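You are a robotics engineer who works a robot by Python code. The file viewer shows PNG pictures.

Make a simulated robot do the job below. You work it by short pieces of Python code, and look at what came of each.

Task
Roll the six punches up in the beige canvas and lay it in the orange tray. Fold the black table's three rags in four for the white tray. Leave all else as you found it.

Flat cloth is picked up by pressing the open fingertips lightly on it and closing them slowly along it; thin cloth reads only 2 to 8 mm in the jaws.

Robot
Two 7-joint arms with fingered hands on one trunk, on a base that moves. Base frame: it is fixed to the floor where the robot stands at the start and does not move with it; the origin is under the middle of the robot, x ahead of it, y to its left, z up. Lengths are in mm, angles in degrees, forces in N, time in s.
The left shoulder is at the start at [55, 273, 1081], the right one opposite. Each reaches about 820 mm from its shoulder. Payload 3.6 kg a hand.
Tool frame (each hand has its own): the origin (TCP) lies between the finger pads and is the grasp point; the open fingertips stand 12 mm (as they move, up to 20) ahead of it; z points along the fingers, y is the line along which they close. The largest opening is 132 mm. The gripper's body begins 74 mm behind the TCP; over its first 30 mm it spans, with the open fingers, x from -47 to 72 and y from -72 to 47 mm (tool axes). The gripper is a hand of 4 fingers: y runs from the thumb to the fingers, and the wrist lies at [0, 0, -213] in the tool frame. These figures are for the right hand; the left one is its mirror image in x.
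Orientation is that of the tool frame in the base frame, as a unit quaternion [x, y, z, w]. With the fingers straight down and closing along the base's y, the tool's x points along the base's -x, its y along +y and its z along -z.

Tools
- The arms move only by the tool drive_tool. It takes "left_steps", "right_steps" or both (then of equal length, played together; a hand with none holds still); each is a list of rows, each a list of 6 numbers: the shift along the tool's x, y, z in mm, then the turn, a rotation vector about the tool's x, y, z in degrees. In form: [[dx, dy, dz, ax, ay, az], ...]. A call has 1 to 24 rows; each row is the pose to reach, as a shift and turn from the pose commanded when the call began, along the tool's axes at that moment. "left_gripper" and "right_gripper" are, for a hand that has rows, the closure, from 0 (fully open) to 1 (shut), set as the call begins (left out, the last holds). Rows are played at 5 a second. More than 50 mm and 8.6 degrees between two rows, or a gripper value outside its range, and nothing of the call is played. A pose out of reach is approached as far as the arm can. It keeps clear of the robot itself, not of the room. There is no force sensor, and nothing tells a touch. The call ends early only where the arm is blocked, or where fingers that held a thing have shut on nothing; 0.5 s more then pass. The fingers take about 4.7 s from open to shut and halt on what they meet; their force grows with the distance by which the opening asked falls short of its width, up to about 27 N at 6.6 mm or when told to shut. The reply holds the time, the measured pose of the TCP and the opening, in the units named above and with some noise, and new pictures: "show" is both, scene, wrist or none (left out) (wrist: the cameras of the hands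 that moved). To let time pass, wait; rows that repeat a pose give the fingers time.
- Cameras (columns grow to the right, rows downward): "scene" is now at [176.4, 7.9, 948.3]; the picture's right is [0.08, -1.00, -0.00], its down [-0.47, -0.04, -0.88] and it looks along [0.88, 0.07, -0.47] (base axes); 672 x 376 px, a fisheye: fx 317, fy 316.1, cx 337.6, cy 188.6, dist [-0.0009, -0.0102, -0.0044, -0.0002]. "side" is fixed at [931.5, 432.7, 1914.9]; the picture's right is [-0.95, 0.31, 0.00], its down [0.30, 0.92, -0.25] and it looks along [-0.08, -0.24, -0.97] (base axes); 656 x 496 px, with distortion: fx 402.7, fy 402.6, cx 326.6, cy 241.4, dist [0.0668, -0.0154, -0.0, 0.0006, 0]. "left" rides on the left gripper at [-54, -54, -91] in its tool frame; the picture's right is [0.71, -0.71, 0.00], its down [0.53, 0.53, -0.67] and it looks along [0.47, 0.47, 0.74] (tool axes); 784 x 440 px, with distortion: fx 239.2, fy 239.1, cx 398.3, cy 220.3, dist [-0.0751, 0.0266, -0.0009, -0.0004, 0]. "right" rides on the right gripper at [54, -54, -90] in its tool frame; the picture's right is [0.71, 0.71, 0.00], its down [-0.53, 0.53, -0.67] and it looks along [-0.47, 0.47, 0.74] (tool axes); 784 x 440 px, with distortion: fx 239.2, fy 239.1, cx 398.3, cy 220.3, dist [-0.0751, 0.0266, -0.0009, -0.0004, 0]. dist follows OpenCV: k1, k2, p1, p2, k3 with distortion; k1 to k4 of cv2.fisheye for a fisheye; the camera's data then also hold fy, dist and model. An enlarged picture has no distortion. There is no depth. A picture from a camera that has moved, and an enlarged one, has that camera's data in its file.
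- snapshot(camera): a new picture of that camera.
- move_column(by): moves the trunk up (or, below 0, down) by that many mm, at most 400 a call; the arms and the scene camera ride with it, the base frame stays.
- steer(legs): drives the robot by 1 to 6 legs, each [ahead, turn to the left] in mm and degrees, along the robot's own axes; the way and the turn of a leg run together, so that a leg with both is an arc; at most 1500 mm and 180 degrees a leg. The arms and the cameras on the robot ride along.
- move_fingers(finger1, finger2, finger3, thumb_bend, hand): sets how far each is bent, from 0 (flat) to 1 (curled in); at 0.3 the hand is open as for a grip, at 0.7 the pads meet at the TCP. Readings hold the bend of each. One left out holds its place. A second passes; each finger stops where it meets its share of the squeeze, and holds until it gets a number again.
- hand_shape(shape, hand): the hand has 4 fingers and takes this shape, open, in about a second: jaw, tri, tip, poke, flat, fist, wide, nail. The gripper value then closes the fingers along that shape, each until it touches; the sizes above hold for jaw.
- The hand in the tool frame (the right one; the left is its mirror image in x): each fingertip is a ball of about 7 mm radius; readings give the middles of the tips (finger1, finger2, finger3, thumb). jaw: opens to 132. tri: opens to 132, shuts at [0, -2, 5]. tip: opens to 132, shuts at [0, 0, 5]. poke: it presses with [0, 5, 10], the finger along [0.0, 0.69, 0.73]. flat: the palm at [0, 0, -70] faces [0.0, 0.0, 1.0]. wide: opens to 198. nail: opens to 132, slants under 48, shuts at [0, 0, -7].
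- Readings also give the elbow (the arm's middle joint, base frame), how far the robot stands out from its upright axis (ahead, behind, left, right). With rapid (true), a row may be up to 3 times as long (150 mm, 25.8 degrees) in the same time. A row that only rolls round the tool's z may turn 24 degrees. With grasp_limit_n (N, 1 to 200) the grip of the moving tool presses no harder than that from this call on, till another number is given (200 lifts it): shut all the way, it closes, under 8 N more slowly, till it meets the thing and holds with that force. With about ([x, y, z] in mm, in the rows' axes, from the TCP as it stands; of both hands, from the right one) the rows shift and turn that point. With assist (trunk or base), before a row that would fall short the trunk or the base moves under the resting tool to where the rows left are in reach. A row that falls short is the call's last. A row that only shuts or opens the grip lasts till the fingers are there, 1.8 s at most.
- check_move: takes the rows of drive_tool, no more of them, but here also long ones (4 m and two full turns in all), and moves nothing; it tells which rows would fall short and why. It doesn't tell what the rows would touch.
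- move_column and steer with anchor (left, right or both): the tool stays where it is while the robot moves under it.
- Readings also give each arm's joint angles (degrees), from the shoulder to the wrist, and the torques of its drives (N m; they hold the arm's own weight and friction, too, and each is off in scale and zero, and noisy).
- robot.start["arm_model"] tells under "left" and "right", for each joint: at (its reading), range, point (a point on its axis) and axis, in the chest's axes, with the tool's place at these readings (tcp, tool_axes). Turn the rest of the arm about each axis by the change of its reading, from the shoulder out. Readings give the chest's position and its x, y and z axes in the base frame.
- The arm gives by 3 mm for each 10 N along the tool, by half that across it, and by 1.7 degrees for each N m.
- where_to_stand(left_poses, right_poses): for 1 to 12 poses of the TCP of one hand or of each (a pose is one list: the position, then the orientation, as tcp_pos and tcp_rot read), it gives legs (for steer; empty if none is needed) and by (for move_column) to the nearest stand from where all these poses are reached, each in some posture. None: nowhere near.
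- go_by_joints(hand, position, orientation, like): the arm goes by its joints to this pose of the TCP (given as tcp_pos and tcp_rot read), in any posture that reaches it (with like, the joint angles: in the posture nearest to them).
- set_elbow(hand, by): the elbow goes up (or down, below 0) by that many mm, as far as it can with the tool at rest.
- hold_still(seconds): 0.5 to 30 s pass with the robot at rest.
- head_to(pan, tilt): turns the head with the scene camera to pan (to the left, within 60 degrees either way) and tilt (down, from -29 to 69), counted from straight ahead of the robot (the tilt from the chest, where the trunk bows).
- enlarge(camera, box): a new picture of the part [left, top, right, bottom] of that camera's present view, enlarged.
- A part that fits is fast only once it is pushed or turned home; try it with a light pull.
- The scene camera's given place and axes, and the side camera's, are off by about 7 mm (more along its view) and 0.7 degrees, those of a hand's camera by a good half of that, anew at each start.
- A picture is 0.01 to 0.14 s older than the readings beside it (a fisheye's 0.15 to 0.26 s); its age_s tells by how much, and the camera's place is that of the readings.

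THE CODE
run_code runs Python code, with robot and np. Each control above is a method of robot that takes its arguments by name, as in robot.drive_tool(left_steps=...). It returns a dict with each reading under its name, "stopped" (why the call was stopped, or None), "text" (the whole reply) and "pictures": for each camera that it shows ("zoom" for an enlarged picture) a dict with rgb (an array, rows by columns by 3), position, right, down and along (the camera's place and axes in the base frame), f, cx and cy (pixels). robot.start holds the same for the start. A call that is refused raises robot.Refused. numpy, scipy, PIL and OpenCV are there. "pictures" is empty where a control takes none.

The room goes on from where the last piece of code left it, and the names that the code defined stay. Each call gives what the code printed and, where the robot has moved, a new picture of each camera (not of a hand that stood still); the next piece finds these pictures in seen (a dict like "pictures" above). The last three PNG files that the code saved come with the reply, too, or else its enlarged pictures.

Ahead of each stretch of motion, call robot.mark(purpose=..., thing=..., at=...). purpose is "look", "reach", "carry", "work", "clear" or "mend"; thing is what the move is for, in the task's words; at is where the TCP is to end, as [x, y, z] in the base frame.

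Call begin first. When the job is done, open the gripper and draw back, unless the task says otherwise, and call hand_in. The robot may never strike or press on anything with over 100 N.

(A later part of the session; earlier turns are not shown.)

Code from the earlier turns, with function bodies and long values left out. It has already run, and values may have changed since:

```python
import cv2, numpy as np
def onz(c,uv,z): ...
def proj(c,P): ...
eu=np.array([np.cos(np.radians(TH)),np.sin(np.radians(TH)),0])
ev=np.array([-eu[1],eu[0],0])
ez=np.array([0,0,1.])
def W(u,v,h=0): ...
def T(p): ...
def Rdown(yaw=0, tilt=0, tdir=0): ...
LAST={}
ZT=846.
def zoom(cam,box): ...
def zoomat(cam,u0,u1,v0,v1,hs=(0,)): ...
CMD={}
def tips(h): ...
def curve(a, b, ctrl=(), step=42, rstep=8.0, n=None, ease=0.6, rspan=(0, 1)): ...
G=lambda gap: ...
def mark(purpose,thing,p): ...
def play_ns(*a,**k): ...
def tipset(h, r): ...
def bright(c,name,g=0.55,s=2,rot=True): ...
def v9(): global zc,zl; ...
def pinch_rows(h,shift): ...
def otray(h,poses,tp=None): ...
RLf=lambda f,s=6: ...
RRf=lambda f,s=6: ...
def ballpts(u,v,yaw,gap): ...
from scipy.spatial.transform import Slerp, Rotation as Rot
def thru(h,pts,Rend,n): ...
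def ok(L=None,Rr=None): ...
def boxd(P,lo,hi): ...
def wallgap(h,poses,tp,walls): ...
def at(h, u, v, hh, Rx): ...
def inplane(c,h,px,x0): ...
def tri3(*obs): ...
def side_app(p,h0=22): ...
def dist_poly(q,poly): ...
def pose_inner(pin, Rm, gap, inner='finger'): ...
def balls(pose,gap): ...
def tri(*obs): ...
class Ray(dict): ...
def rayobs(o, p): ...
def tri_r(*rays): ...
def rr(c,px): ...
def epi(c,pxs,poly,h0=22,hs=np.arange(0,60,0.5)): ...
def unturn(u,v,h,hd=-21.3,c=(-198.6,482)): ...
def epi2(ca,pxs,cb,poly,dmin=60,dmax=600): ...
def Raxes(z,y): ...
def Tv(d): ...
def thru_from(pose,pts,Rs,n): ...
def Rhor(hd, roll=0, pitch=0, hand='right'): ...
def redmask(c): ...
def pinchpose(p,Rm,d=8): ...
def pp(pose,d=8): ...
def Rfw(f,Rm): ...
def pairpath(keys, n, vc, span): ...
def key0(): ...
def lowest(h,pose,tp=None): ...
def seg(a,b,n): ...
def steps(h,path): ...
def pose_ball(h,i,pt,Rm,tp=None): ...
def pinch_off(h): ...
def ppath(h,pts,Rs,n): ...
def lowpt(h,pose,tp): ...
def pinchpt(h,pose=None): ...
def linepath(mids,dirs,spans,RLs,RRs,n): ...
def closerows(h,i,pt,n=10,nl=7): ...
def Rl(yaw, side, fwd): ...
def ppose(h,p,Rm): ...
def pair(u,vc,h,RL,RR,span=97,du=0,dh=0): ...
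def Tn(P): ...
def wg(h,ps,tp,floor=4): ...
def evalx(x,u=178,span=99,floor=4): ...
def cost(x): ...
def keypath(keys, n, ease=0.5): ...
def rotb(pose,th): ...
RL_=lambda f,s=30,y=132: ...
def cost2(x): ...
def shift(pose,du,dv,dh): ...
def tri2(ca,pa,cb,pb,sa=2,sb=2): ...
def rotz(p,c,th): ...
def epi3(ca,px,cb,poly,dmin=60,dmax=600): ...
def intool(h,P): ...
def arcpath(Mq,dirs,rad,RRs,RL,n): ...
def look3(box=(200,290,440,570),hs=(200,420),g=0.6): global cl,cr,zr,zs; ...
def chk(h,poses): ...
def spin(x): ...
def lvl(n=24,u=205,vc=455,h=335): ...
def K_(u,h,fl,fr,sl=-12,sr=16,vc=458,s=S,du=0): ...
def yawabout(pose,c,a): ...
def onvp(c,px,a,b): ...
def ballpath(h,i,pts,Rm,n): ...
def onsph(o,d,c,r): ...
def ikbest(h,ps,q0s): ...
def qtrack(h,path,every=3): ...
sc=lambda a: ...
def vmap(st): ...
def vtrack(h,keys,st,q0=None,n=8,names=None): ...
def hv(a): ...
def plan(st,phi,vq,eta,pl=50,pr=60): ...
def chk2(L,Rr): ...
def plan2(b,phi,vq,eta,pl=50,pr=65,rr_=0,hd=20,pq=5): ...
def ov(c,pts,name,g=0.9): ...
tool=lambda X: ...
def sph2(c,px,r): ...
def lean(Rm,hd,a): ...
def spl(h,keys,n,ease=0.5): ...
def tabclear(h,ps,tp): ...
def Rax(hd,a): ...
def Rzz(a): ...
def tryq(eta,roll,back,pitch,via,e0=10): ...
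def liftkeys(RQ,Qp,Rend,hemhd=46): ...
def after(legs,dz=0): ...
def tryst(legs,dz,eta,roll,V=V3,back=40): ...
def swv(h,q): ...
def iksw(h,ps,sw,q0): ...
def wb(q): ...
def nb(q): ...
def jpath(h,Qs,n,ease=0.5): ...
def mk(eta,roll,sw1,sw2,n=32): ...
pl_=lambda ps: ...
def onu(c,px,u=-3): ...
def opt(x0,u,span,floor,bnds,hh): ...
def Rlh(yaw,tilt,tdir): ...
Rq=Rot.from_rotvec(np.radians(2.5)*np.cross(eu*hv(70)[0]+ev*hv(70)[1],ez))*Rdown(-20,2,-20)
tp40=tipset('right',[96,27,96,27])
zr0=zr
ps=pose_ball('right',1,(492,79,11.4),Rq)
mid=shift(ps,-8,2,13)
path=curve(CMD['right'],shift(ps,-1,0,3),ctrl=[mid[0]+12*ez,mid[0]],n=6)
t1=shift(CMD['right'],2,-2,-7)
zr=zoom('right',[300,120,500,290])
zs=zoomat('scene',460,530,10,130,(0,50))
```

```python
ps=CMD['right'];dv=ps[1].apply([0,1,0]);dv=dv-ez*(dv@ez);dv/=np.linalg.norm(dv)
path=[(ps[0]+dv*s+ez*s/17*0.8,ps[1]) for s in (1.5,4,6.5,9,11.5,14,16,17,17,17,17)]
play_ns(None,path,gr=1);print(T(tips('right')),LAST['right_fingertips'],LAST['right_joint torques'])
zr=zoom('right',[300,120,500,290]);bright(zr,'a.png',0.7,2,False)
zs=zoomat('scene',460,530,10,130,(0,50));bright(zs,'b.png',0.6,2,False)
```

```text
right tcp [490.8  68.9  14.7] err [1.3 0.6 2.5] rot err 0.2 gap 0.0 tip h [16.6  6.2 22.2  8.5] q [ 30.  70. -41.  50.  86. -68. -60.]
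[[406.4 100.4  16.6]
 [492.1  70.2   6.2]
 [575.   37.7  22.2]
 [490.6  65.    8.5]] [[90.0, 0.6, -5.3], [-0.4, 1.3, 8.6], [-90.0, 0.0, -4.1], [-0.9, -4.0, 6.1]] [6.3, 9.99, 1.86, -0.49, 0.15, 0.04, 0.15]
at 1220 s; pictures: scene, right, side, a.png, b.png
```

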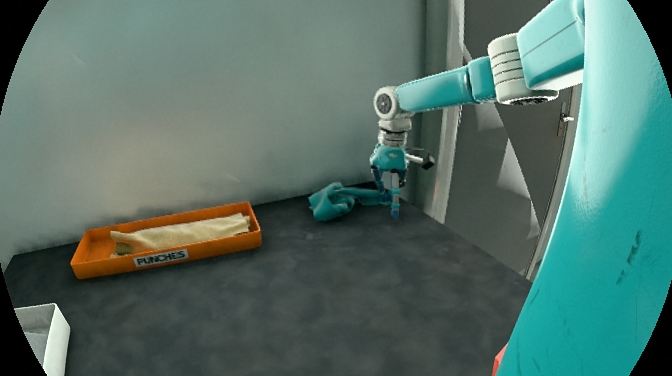

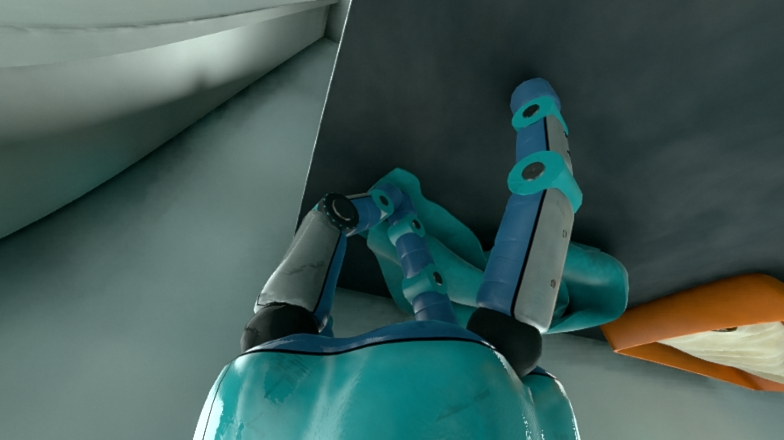

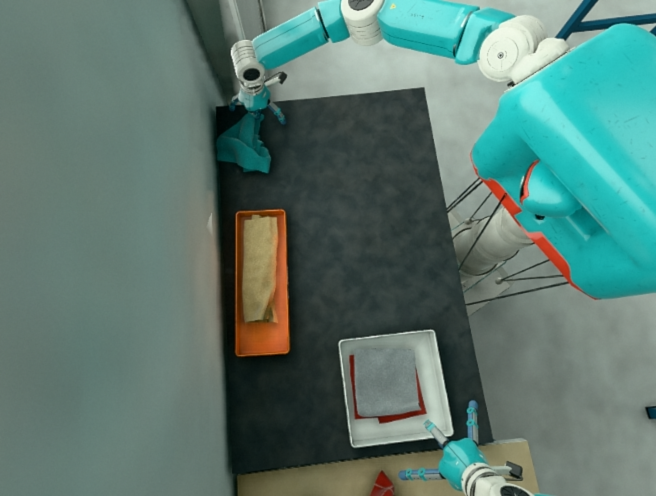

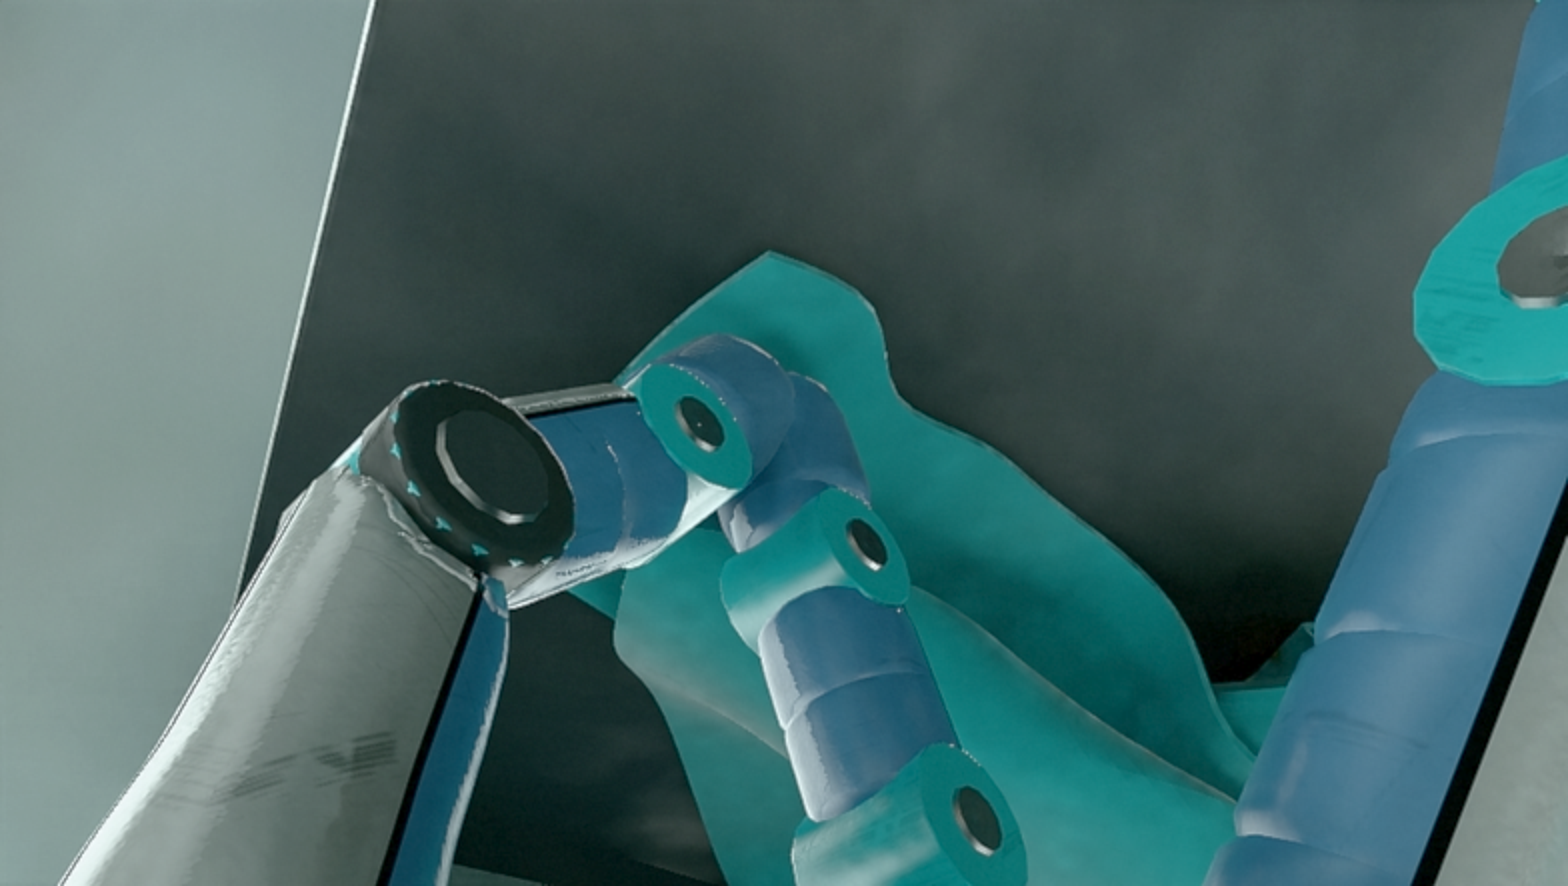

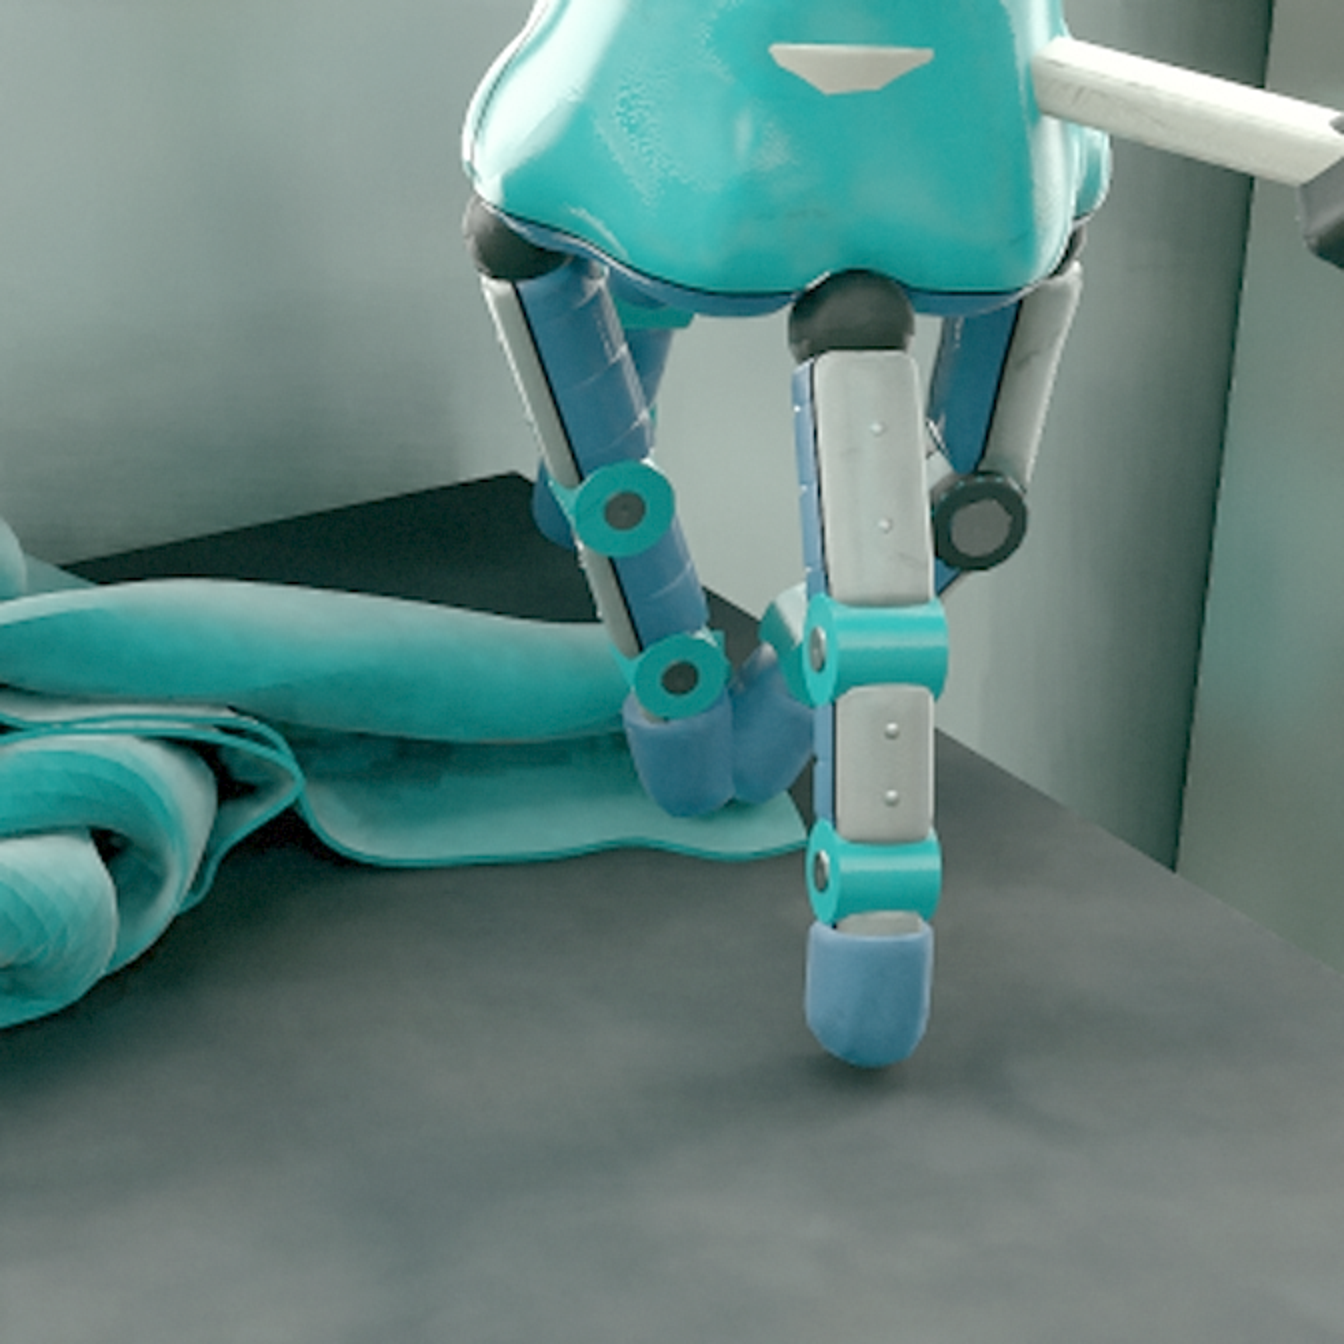

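```python
t1=shift(CMD['right'],*(hv(165)*24));t1=shift(t1,0,0,0.8)
mark('mend','teal rag',t1[0]);play_ns(None,seg(CMD['right'],t1,5));print(T(tips('right')),LAST['right_joint torques'])
zr=zoom('right',[280,110,520,310]);bright(zr,'a.png',0.7,2,False)
zs=zoomat('scene',430,530,10,140,(0,50));bright(zs,'b.png',0.6,2,False)
```

```text
right tcp [469.4  75.   15.1] err [3.1 0.5 2.1] rot err 0.4 gap 0.0 tip h [ 8.3  6.6 14.2  8.9] q [ 25.  74. -40.  61.  86. -66. -54.]
[[399.6 100.7   8.3]
 [470.7  76.3   6.6]
 [541.2  48.8  14.2]
 [469.2  71.1   8.9]] [4.5, 10.43, 1.83, 0.11, 0.49, -0.79, 0.18]
at 1224 s; pictures: scene, right, side, a.png, b.png
```

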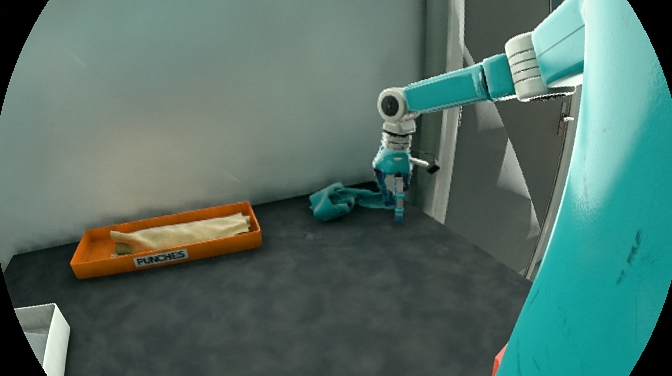

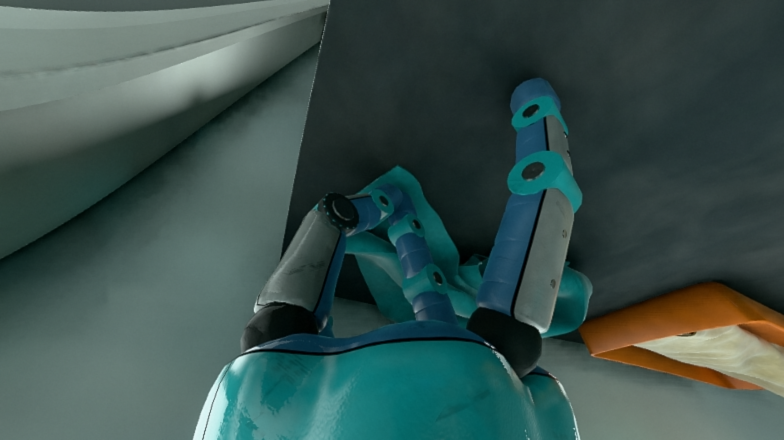

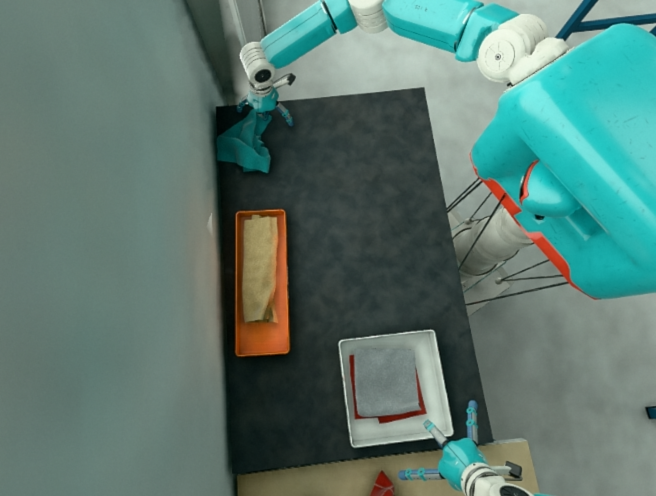

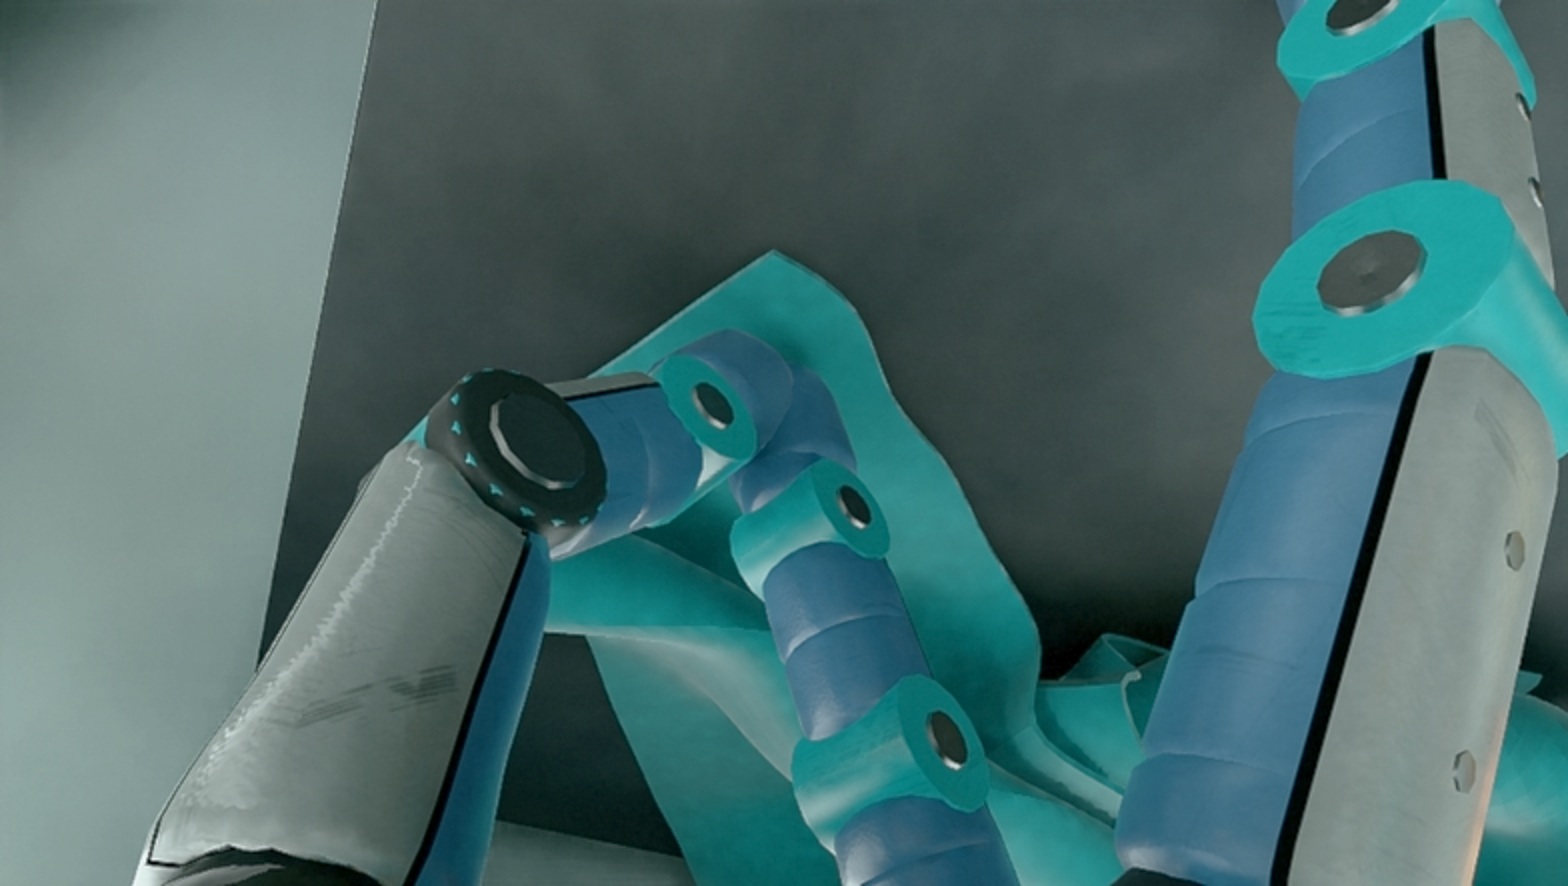

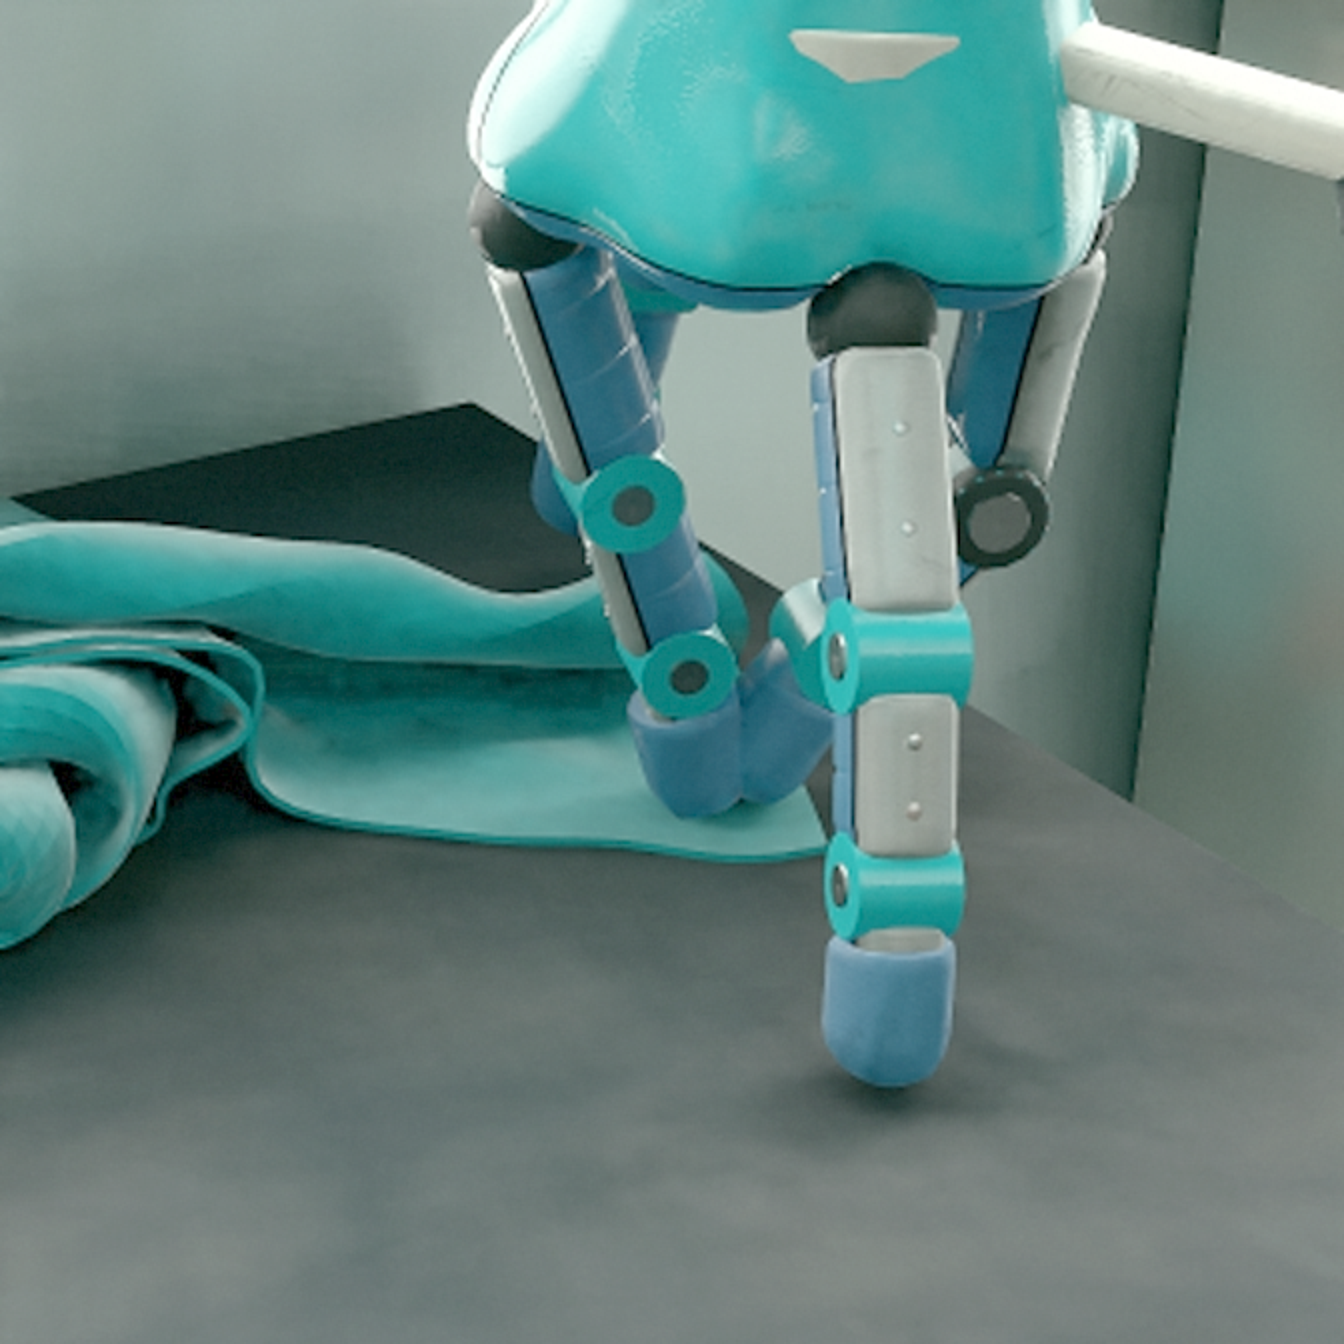

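```python
for nm,px,h in [('corner',(773,250),-1),('near1',(855,310),-1),('near2',(895,400),1),('near3',(945,465),0),('near4',(1035,630),0),('right1',(680,320),-1),('right2',(600,372),0),('fold',(640,538),12),('fold2',(760,602),10),('fold3',(990,775),12)]:
    print(nm,T(onz(zr,(px[0]/2,px[1]/2),ZT+h)))
print(LAST['right_fingertips'])
```

```text
corner [453.2  66.4  -1. ]
near1 [456.7  79.2  -1. ]
near2 [466.   89.9   1. ]
near3 [474.3 102.8   0. ]
near4 [501.3 137.    0. ]
right1 [467.2  60.   -1. ]
right2 [478.5  53.4   0. ]
fold [493.6  65.3  12. ]
fold2 [501.9  86.6  10. ]
fold3 [528.  143.3  12. ]
[[74.6, -0.3, 3.7], [-0.4, 1.3, 8.6], [-76.3, 0.2, 4.1], [-0.9, -4.0, 6.1]]
at 1224 s; pictures: none, as the robot has not moved
```

```python
Rq=Rot.from_rotvec(np.radians(1.2)*np.cross(eu*hv(57)[0]+ev*hv(57)[1],ez))*Rdown(-33,0.5,-33)
tp22=tipset('right',[94,17.7,94,17.7])
ps=pose_ball('right',3,(469.5,65.5,5.0),Rq,tp22);print([T(ps[0]+Rq.apply(t)).round(1).tolist() for t in tp22])
up=shift(CMD['right'],0,0,9)
path=[shift(CMD['right'],0,0,5),up]+seg(up,shift(ps,0,0,13),4)
mark('reach','teal rag',ps[0]);play_ns(None,path,gr=G(22),quiet=True);print(LAST['right_fingertips'],LAST['right_joint torques'])
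ps=pose_ball('right',3,(469.5,65.5,5.0),Rq)
play_ns(None,seg(CMD['right'],ps,4));print(T(tips('right')),LAST['right_fingertips'],LAST['right_joint torques'])
zr=zoom('right',[280,110,520,310]);bright(zr,'a.png',0.7,2,False)
zs=zoomat('scene',430,530,10,140,(0,50));bright(zs,'b.png',0.6,2,False)
```

```text
[[400.1, 131.4, 18.0], [488.8, 95.2, 5.7], [557.7, 29.0, 19.6], [469.5, 65.5, 5.0]]
[[96.9, 0.6, -9.2], [-0.3, 18.8, 6.4], [-96.1, 0.4, -9.0], [0.8, -17.2, 6.2]] [8.78, 12.48, 3.89, -0.4, 0.12, -0.17, 0.2]
right tcp [479.8  80.6  12.7] err [0.4 1.2 1.1] rot err 0.3 gap 20.4 tip h [21.   6.8 22.6  7.2] q [ 29.  70. -41.  54.  85. -70. -44.]
[[398.5 133.4  21. ]
 [490.4  96.3   6.8]
 [560.6  28.7  22.6]
 [470.5  66.    7.2]] [[96.9, 0.6, -9.2], [-0.3, 18.8, 6.4], [-96.1, 0.4, -9.0], [0.0, -17.4, 5.1]] [8.4, 10.96, 2.78, -0.57, -0.01, 0.1, 0.15]
at 1227 s; pictures: scene, right, side, a.png, b.png
```

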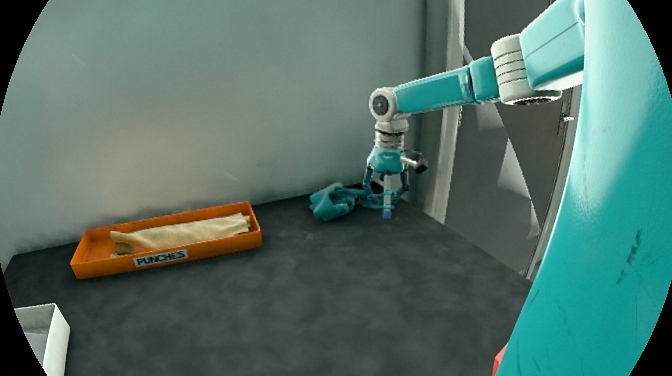

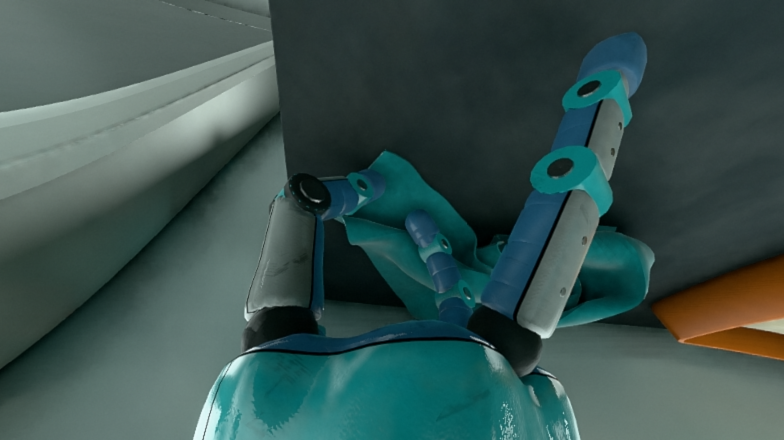

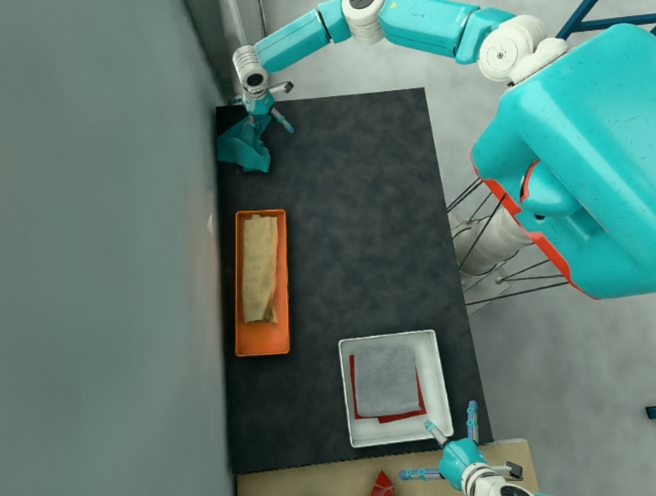

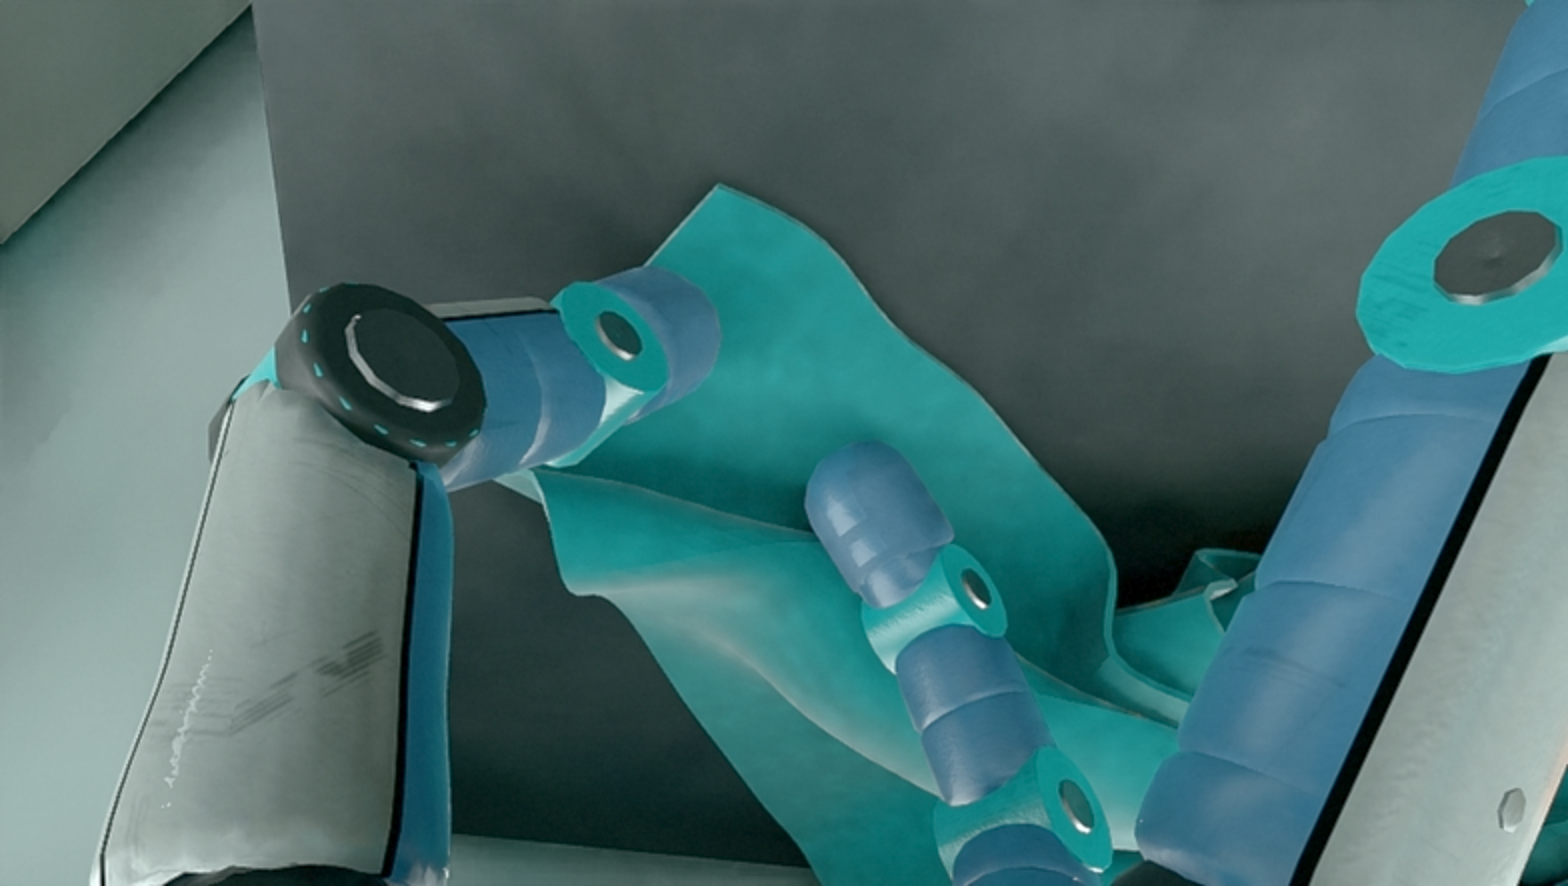

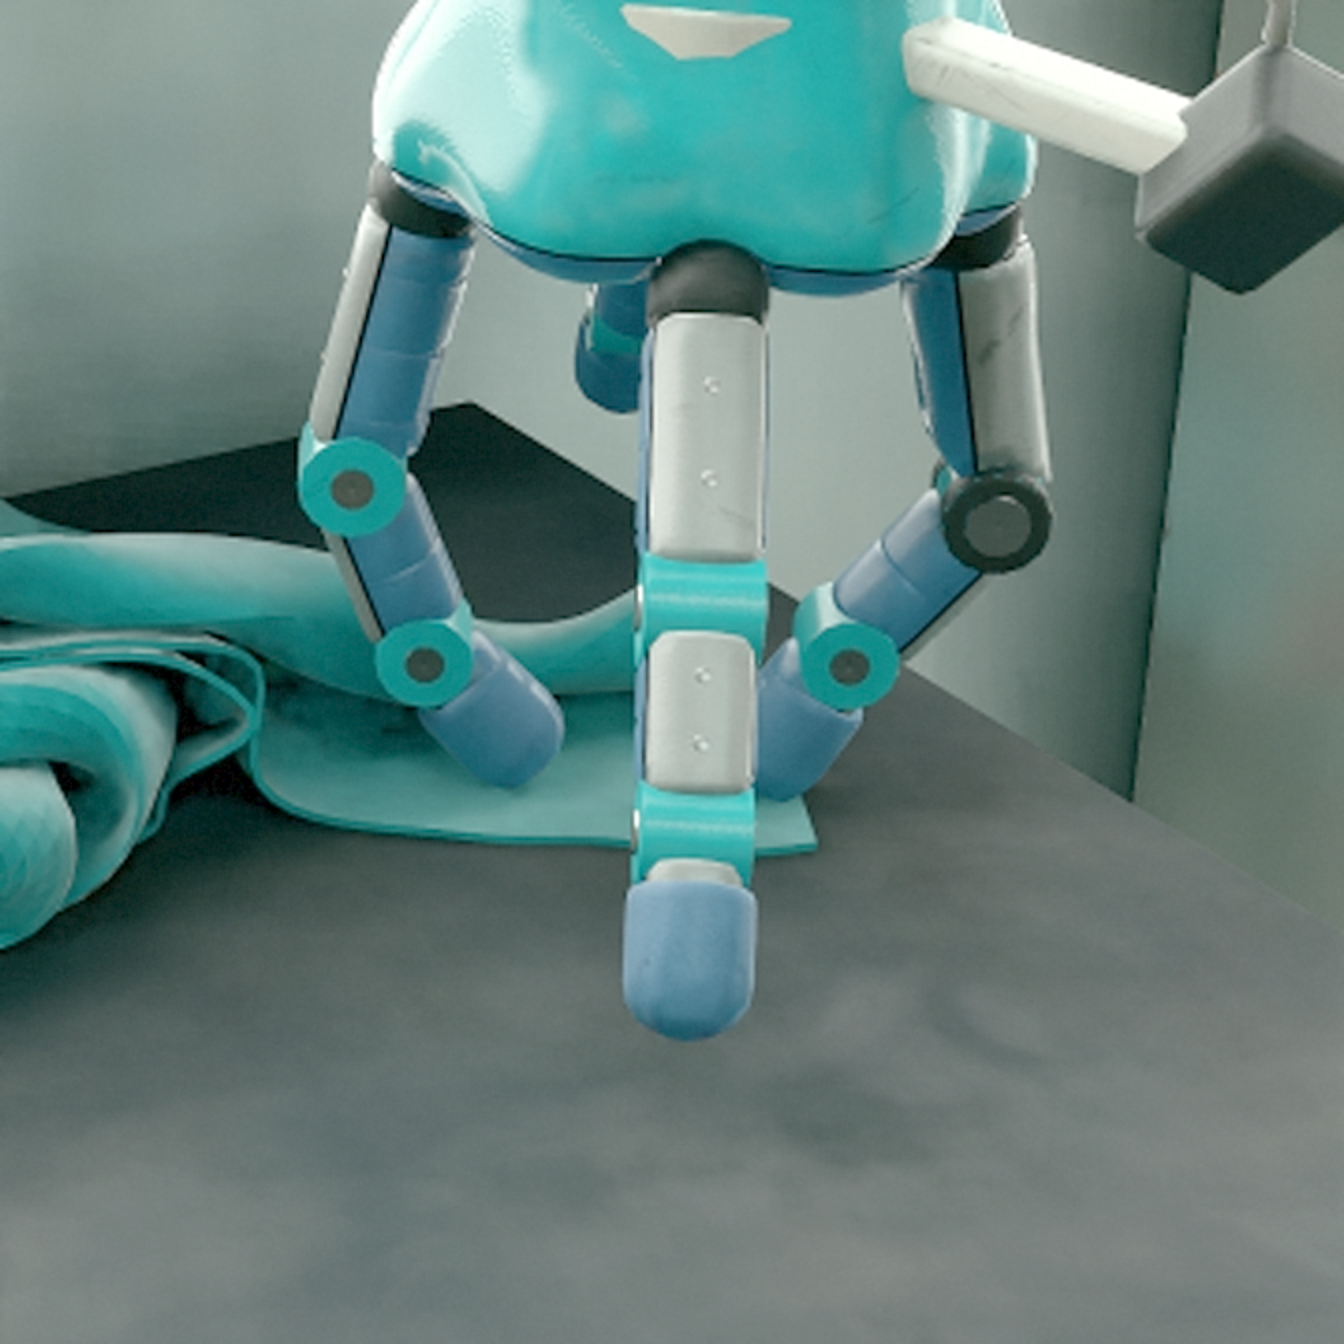

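```python
ps=shift(CMD['right'],0,0,-1.5);dv=eu*hv(57)[0]+ev*hv(57)[1]
play_ns(None,[ps],quiet=True);print(T(tips('right')),LAST['right_fingertips'],LAST['right_joint torques'])
path=[(ps[0]+dv*s+ez*z,ps[1]) for s,z in ((0.5,0),(1.5,0),(2.5,0.2),(3.5,0.5),(4,0.9),(4,1.2),(4,1.5),(4,1.5))]
play_ns(None,path,gr=1);print(T(tips('right')),LAST['right_fingertips'],LAST['right_joint torques'])
zr=zoom('right',[300,120,500,290]);bright(zr,'a.png',0.7,2,False)
zs=zoomat('scene',430,530,10,140,(0,50));bright(zs,'b.png',0.6,2,False)
```

```text
[[398.5 133.5  20.7]
 [490.4  96.4   6.5]
 [560.7  28.9  22.3]
 [470.6  66.1   6.9]] [[96.9, 0.6, -9.2], [-0.3, 18.8, 6.4], [-96.1, 0.4, -9.0], [0.0, -17.4, 5.1]] [7.04, 11.39, 2.59, -0.53, -0.1, 0.17, 0.17]
right tcp [480.8  80.8  13.6] err [-0.8 -2.   2. ] rot err 0.4 gap 0.0 tip h [12.   7.7 14.2  7.8] q [ 30.  70. -41.  54.  84. -70. -44.]
[[411.7 125.6  12. ]
 [479.3  78.    7.7]
 [550.8  34.8  14.2]
 [475.5  72.2   7.8]] [[82.4, -0.1, 0.8], [-0.2, -3.2, 5.9], [-83.8, -0.4, 0.2], [-0.2, -10.1, 5.7]] [8.79, 8.37, 3.18, 0.48, 0.63, 0.86, 0.14]
at 1230 s; pictures: scene, right, side, a.png, b.png
```

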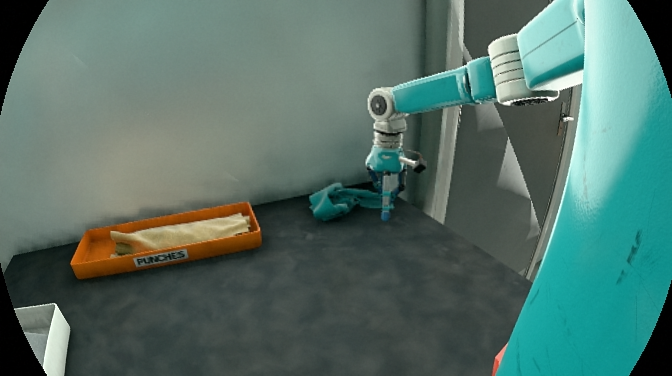

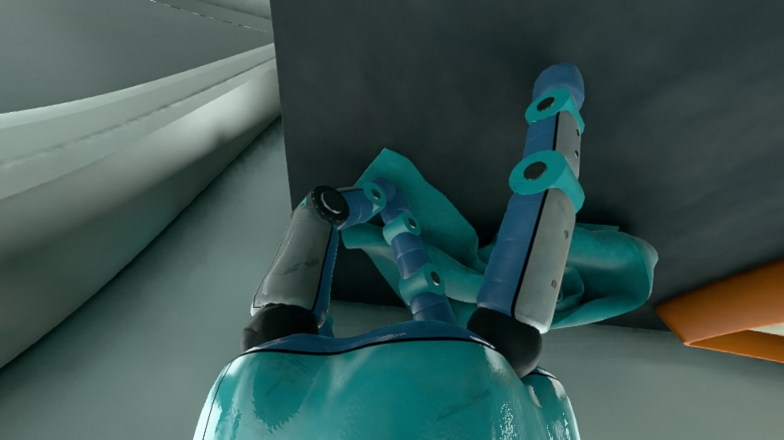

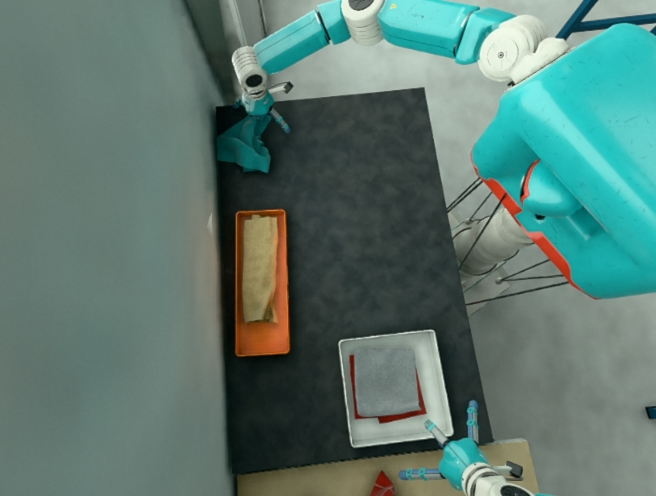

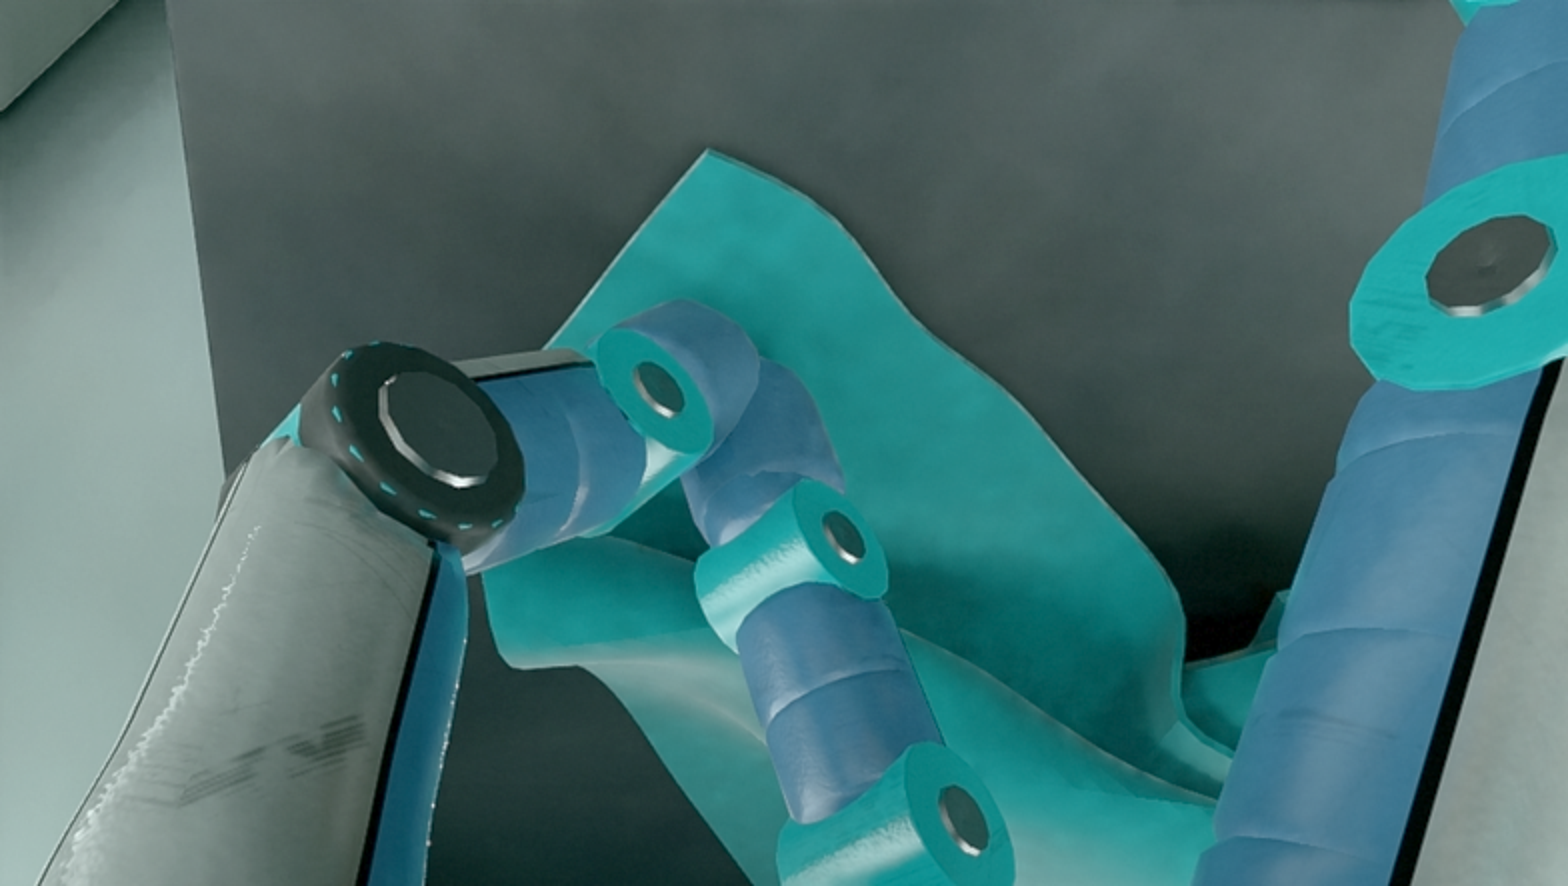

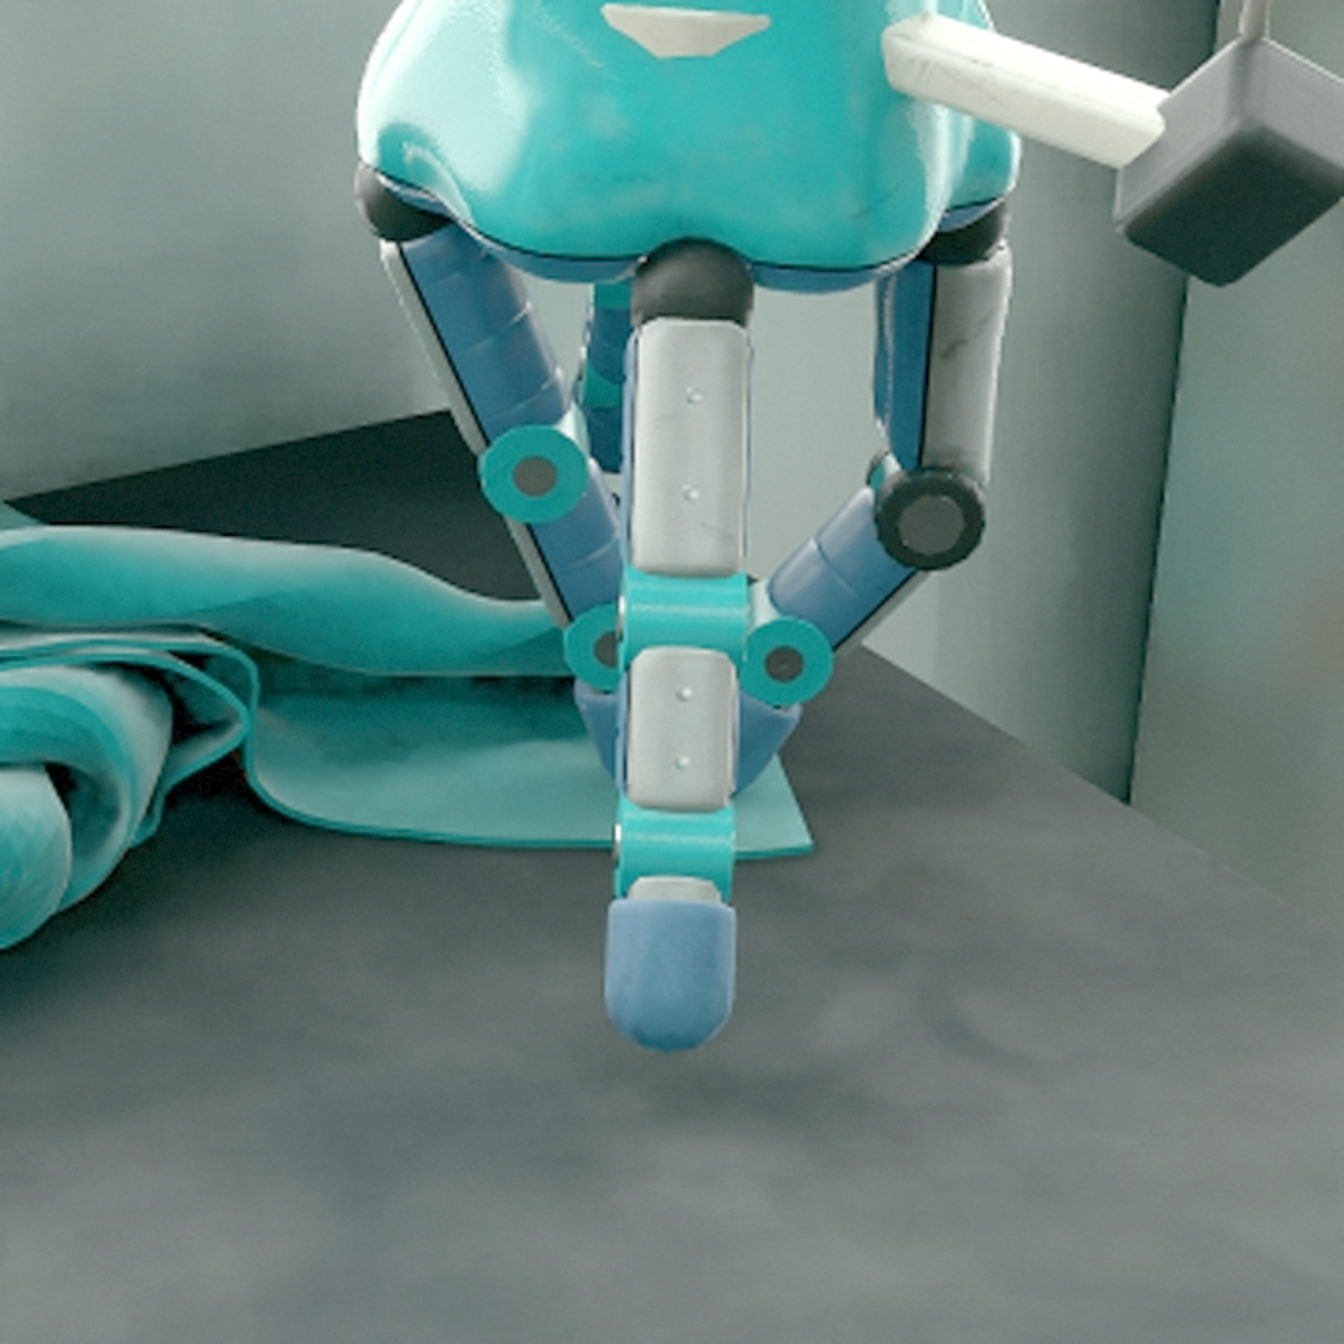

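```python
t1=shift(CMD['right'],*(hv(192)*17));t1=shift(t1,0,0,1.0)
mark('mend','teal rag',t1[0]);play_ns(None,seg(CMD['right'],t1,4),quiet=True);print(T(tips('right')))
Rq=Rot.from_rotvec(np.radians(2.5)*np.cross(eu*hv(15)[0]+ev*hv(15)[1],ez))*Rdown(-75,2,105)
ps=pose_ball('right',1,(474,72,8+16),Rq,tp40)
up=shift(CMD['right'],0,0,10)
path=[shift(CMD['right'],0,0,5),up]+seg(up,ps,6)
print(steps('right',path),chk2(None,path))
mark('reach','teal rag',shift(ps,0,0,-16)[0]);play_ns(None,path,gr=G(40));print(T(tips('right')),LAST['right_joint torques'])
zr=zoom('right',[290,110,520,320]);bright(zr,'a.png',0.7,2,False)
zs=zoomat('scene',410,520,10,140,(0,50));bright(zs,'b.png',0.6,2,False)
```

```text
[[404.9 121.5   9.3]
 [466.3  78.5   7.4]
 [531.5  40.5  10.2]
 [463.4  73.2   7.4]]
(np.float64(5.0), np.float64(7.0)) every row is in reach
right tcp [448.5  65.3  27.9] err [ 0.7  0.5 -1. ] rot err 0.3 gap 39.2 tip h [39.7 24.2 32.6 20. ] q [ 20.  78. -38.  68.  90. -66.   2.]
[[422.8 157.1  39.7]
 [474.9  72.4  24.2]
 [472.5 -24.9  32.6]
 [422.7  58.1  20. ]] [6.93, 13.52, 4.33, -0.8, 0.21, -0.08, 0.12]
at 1234 s; pictures: scene, right, side, a.png, b.png
```

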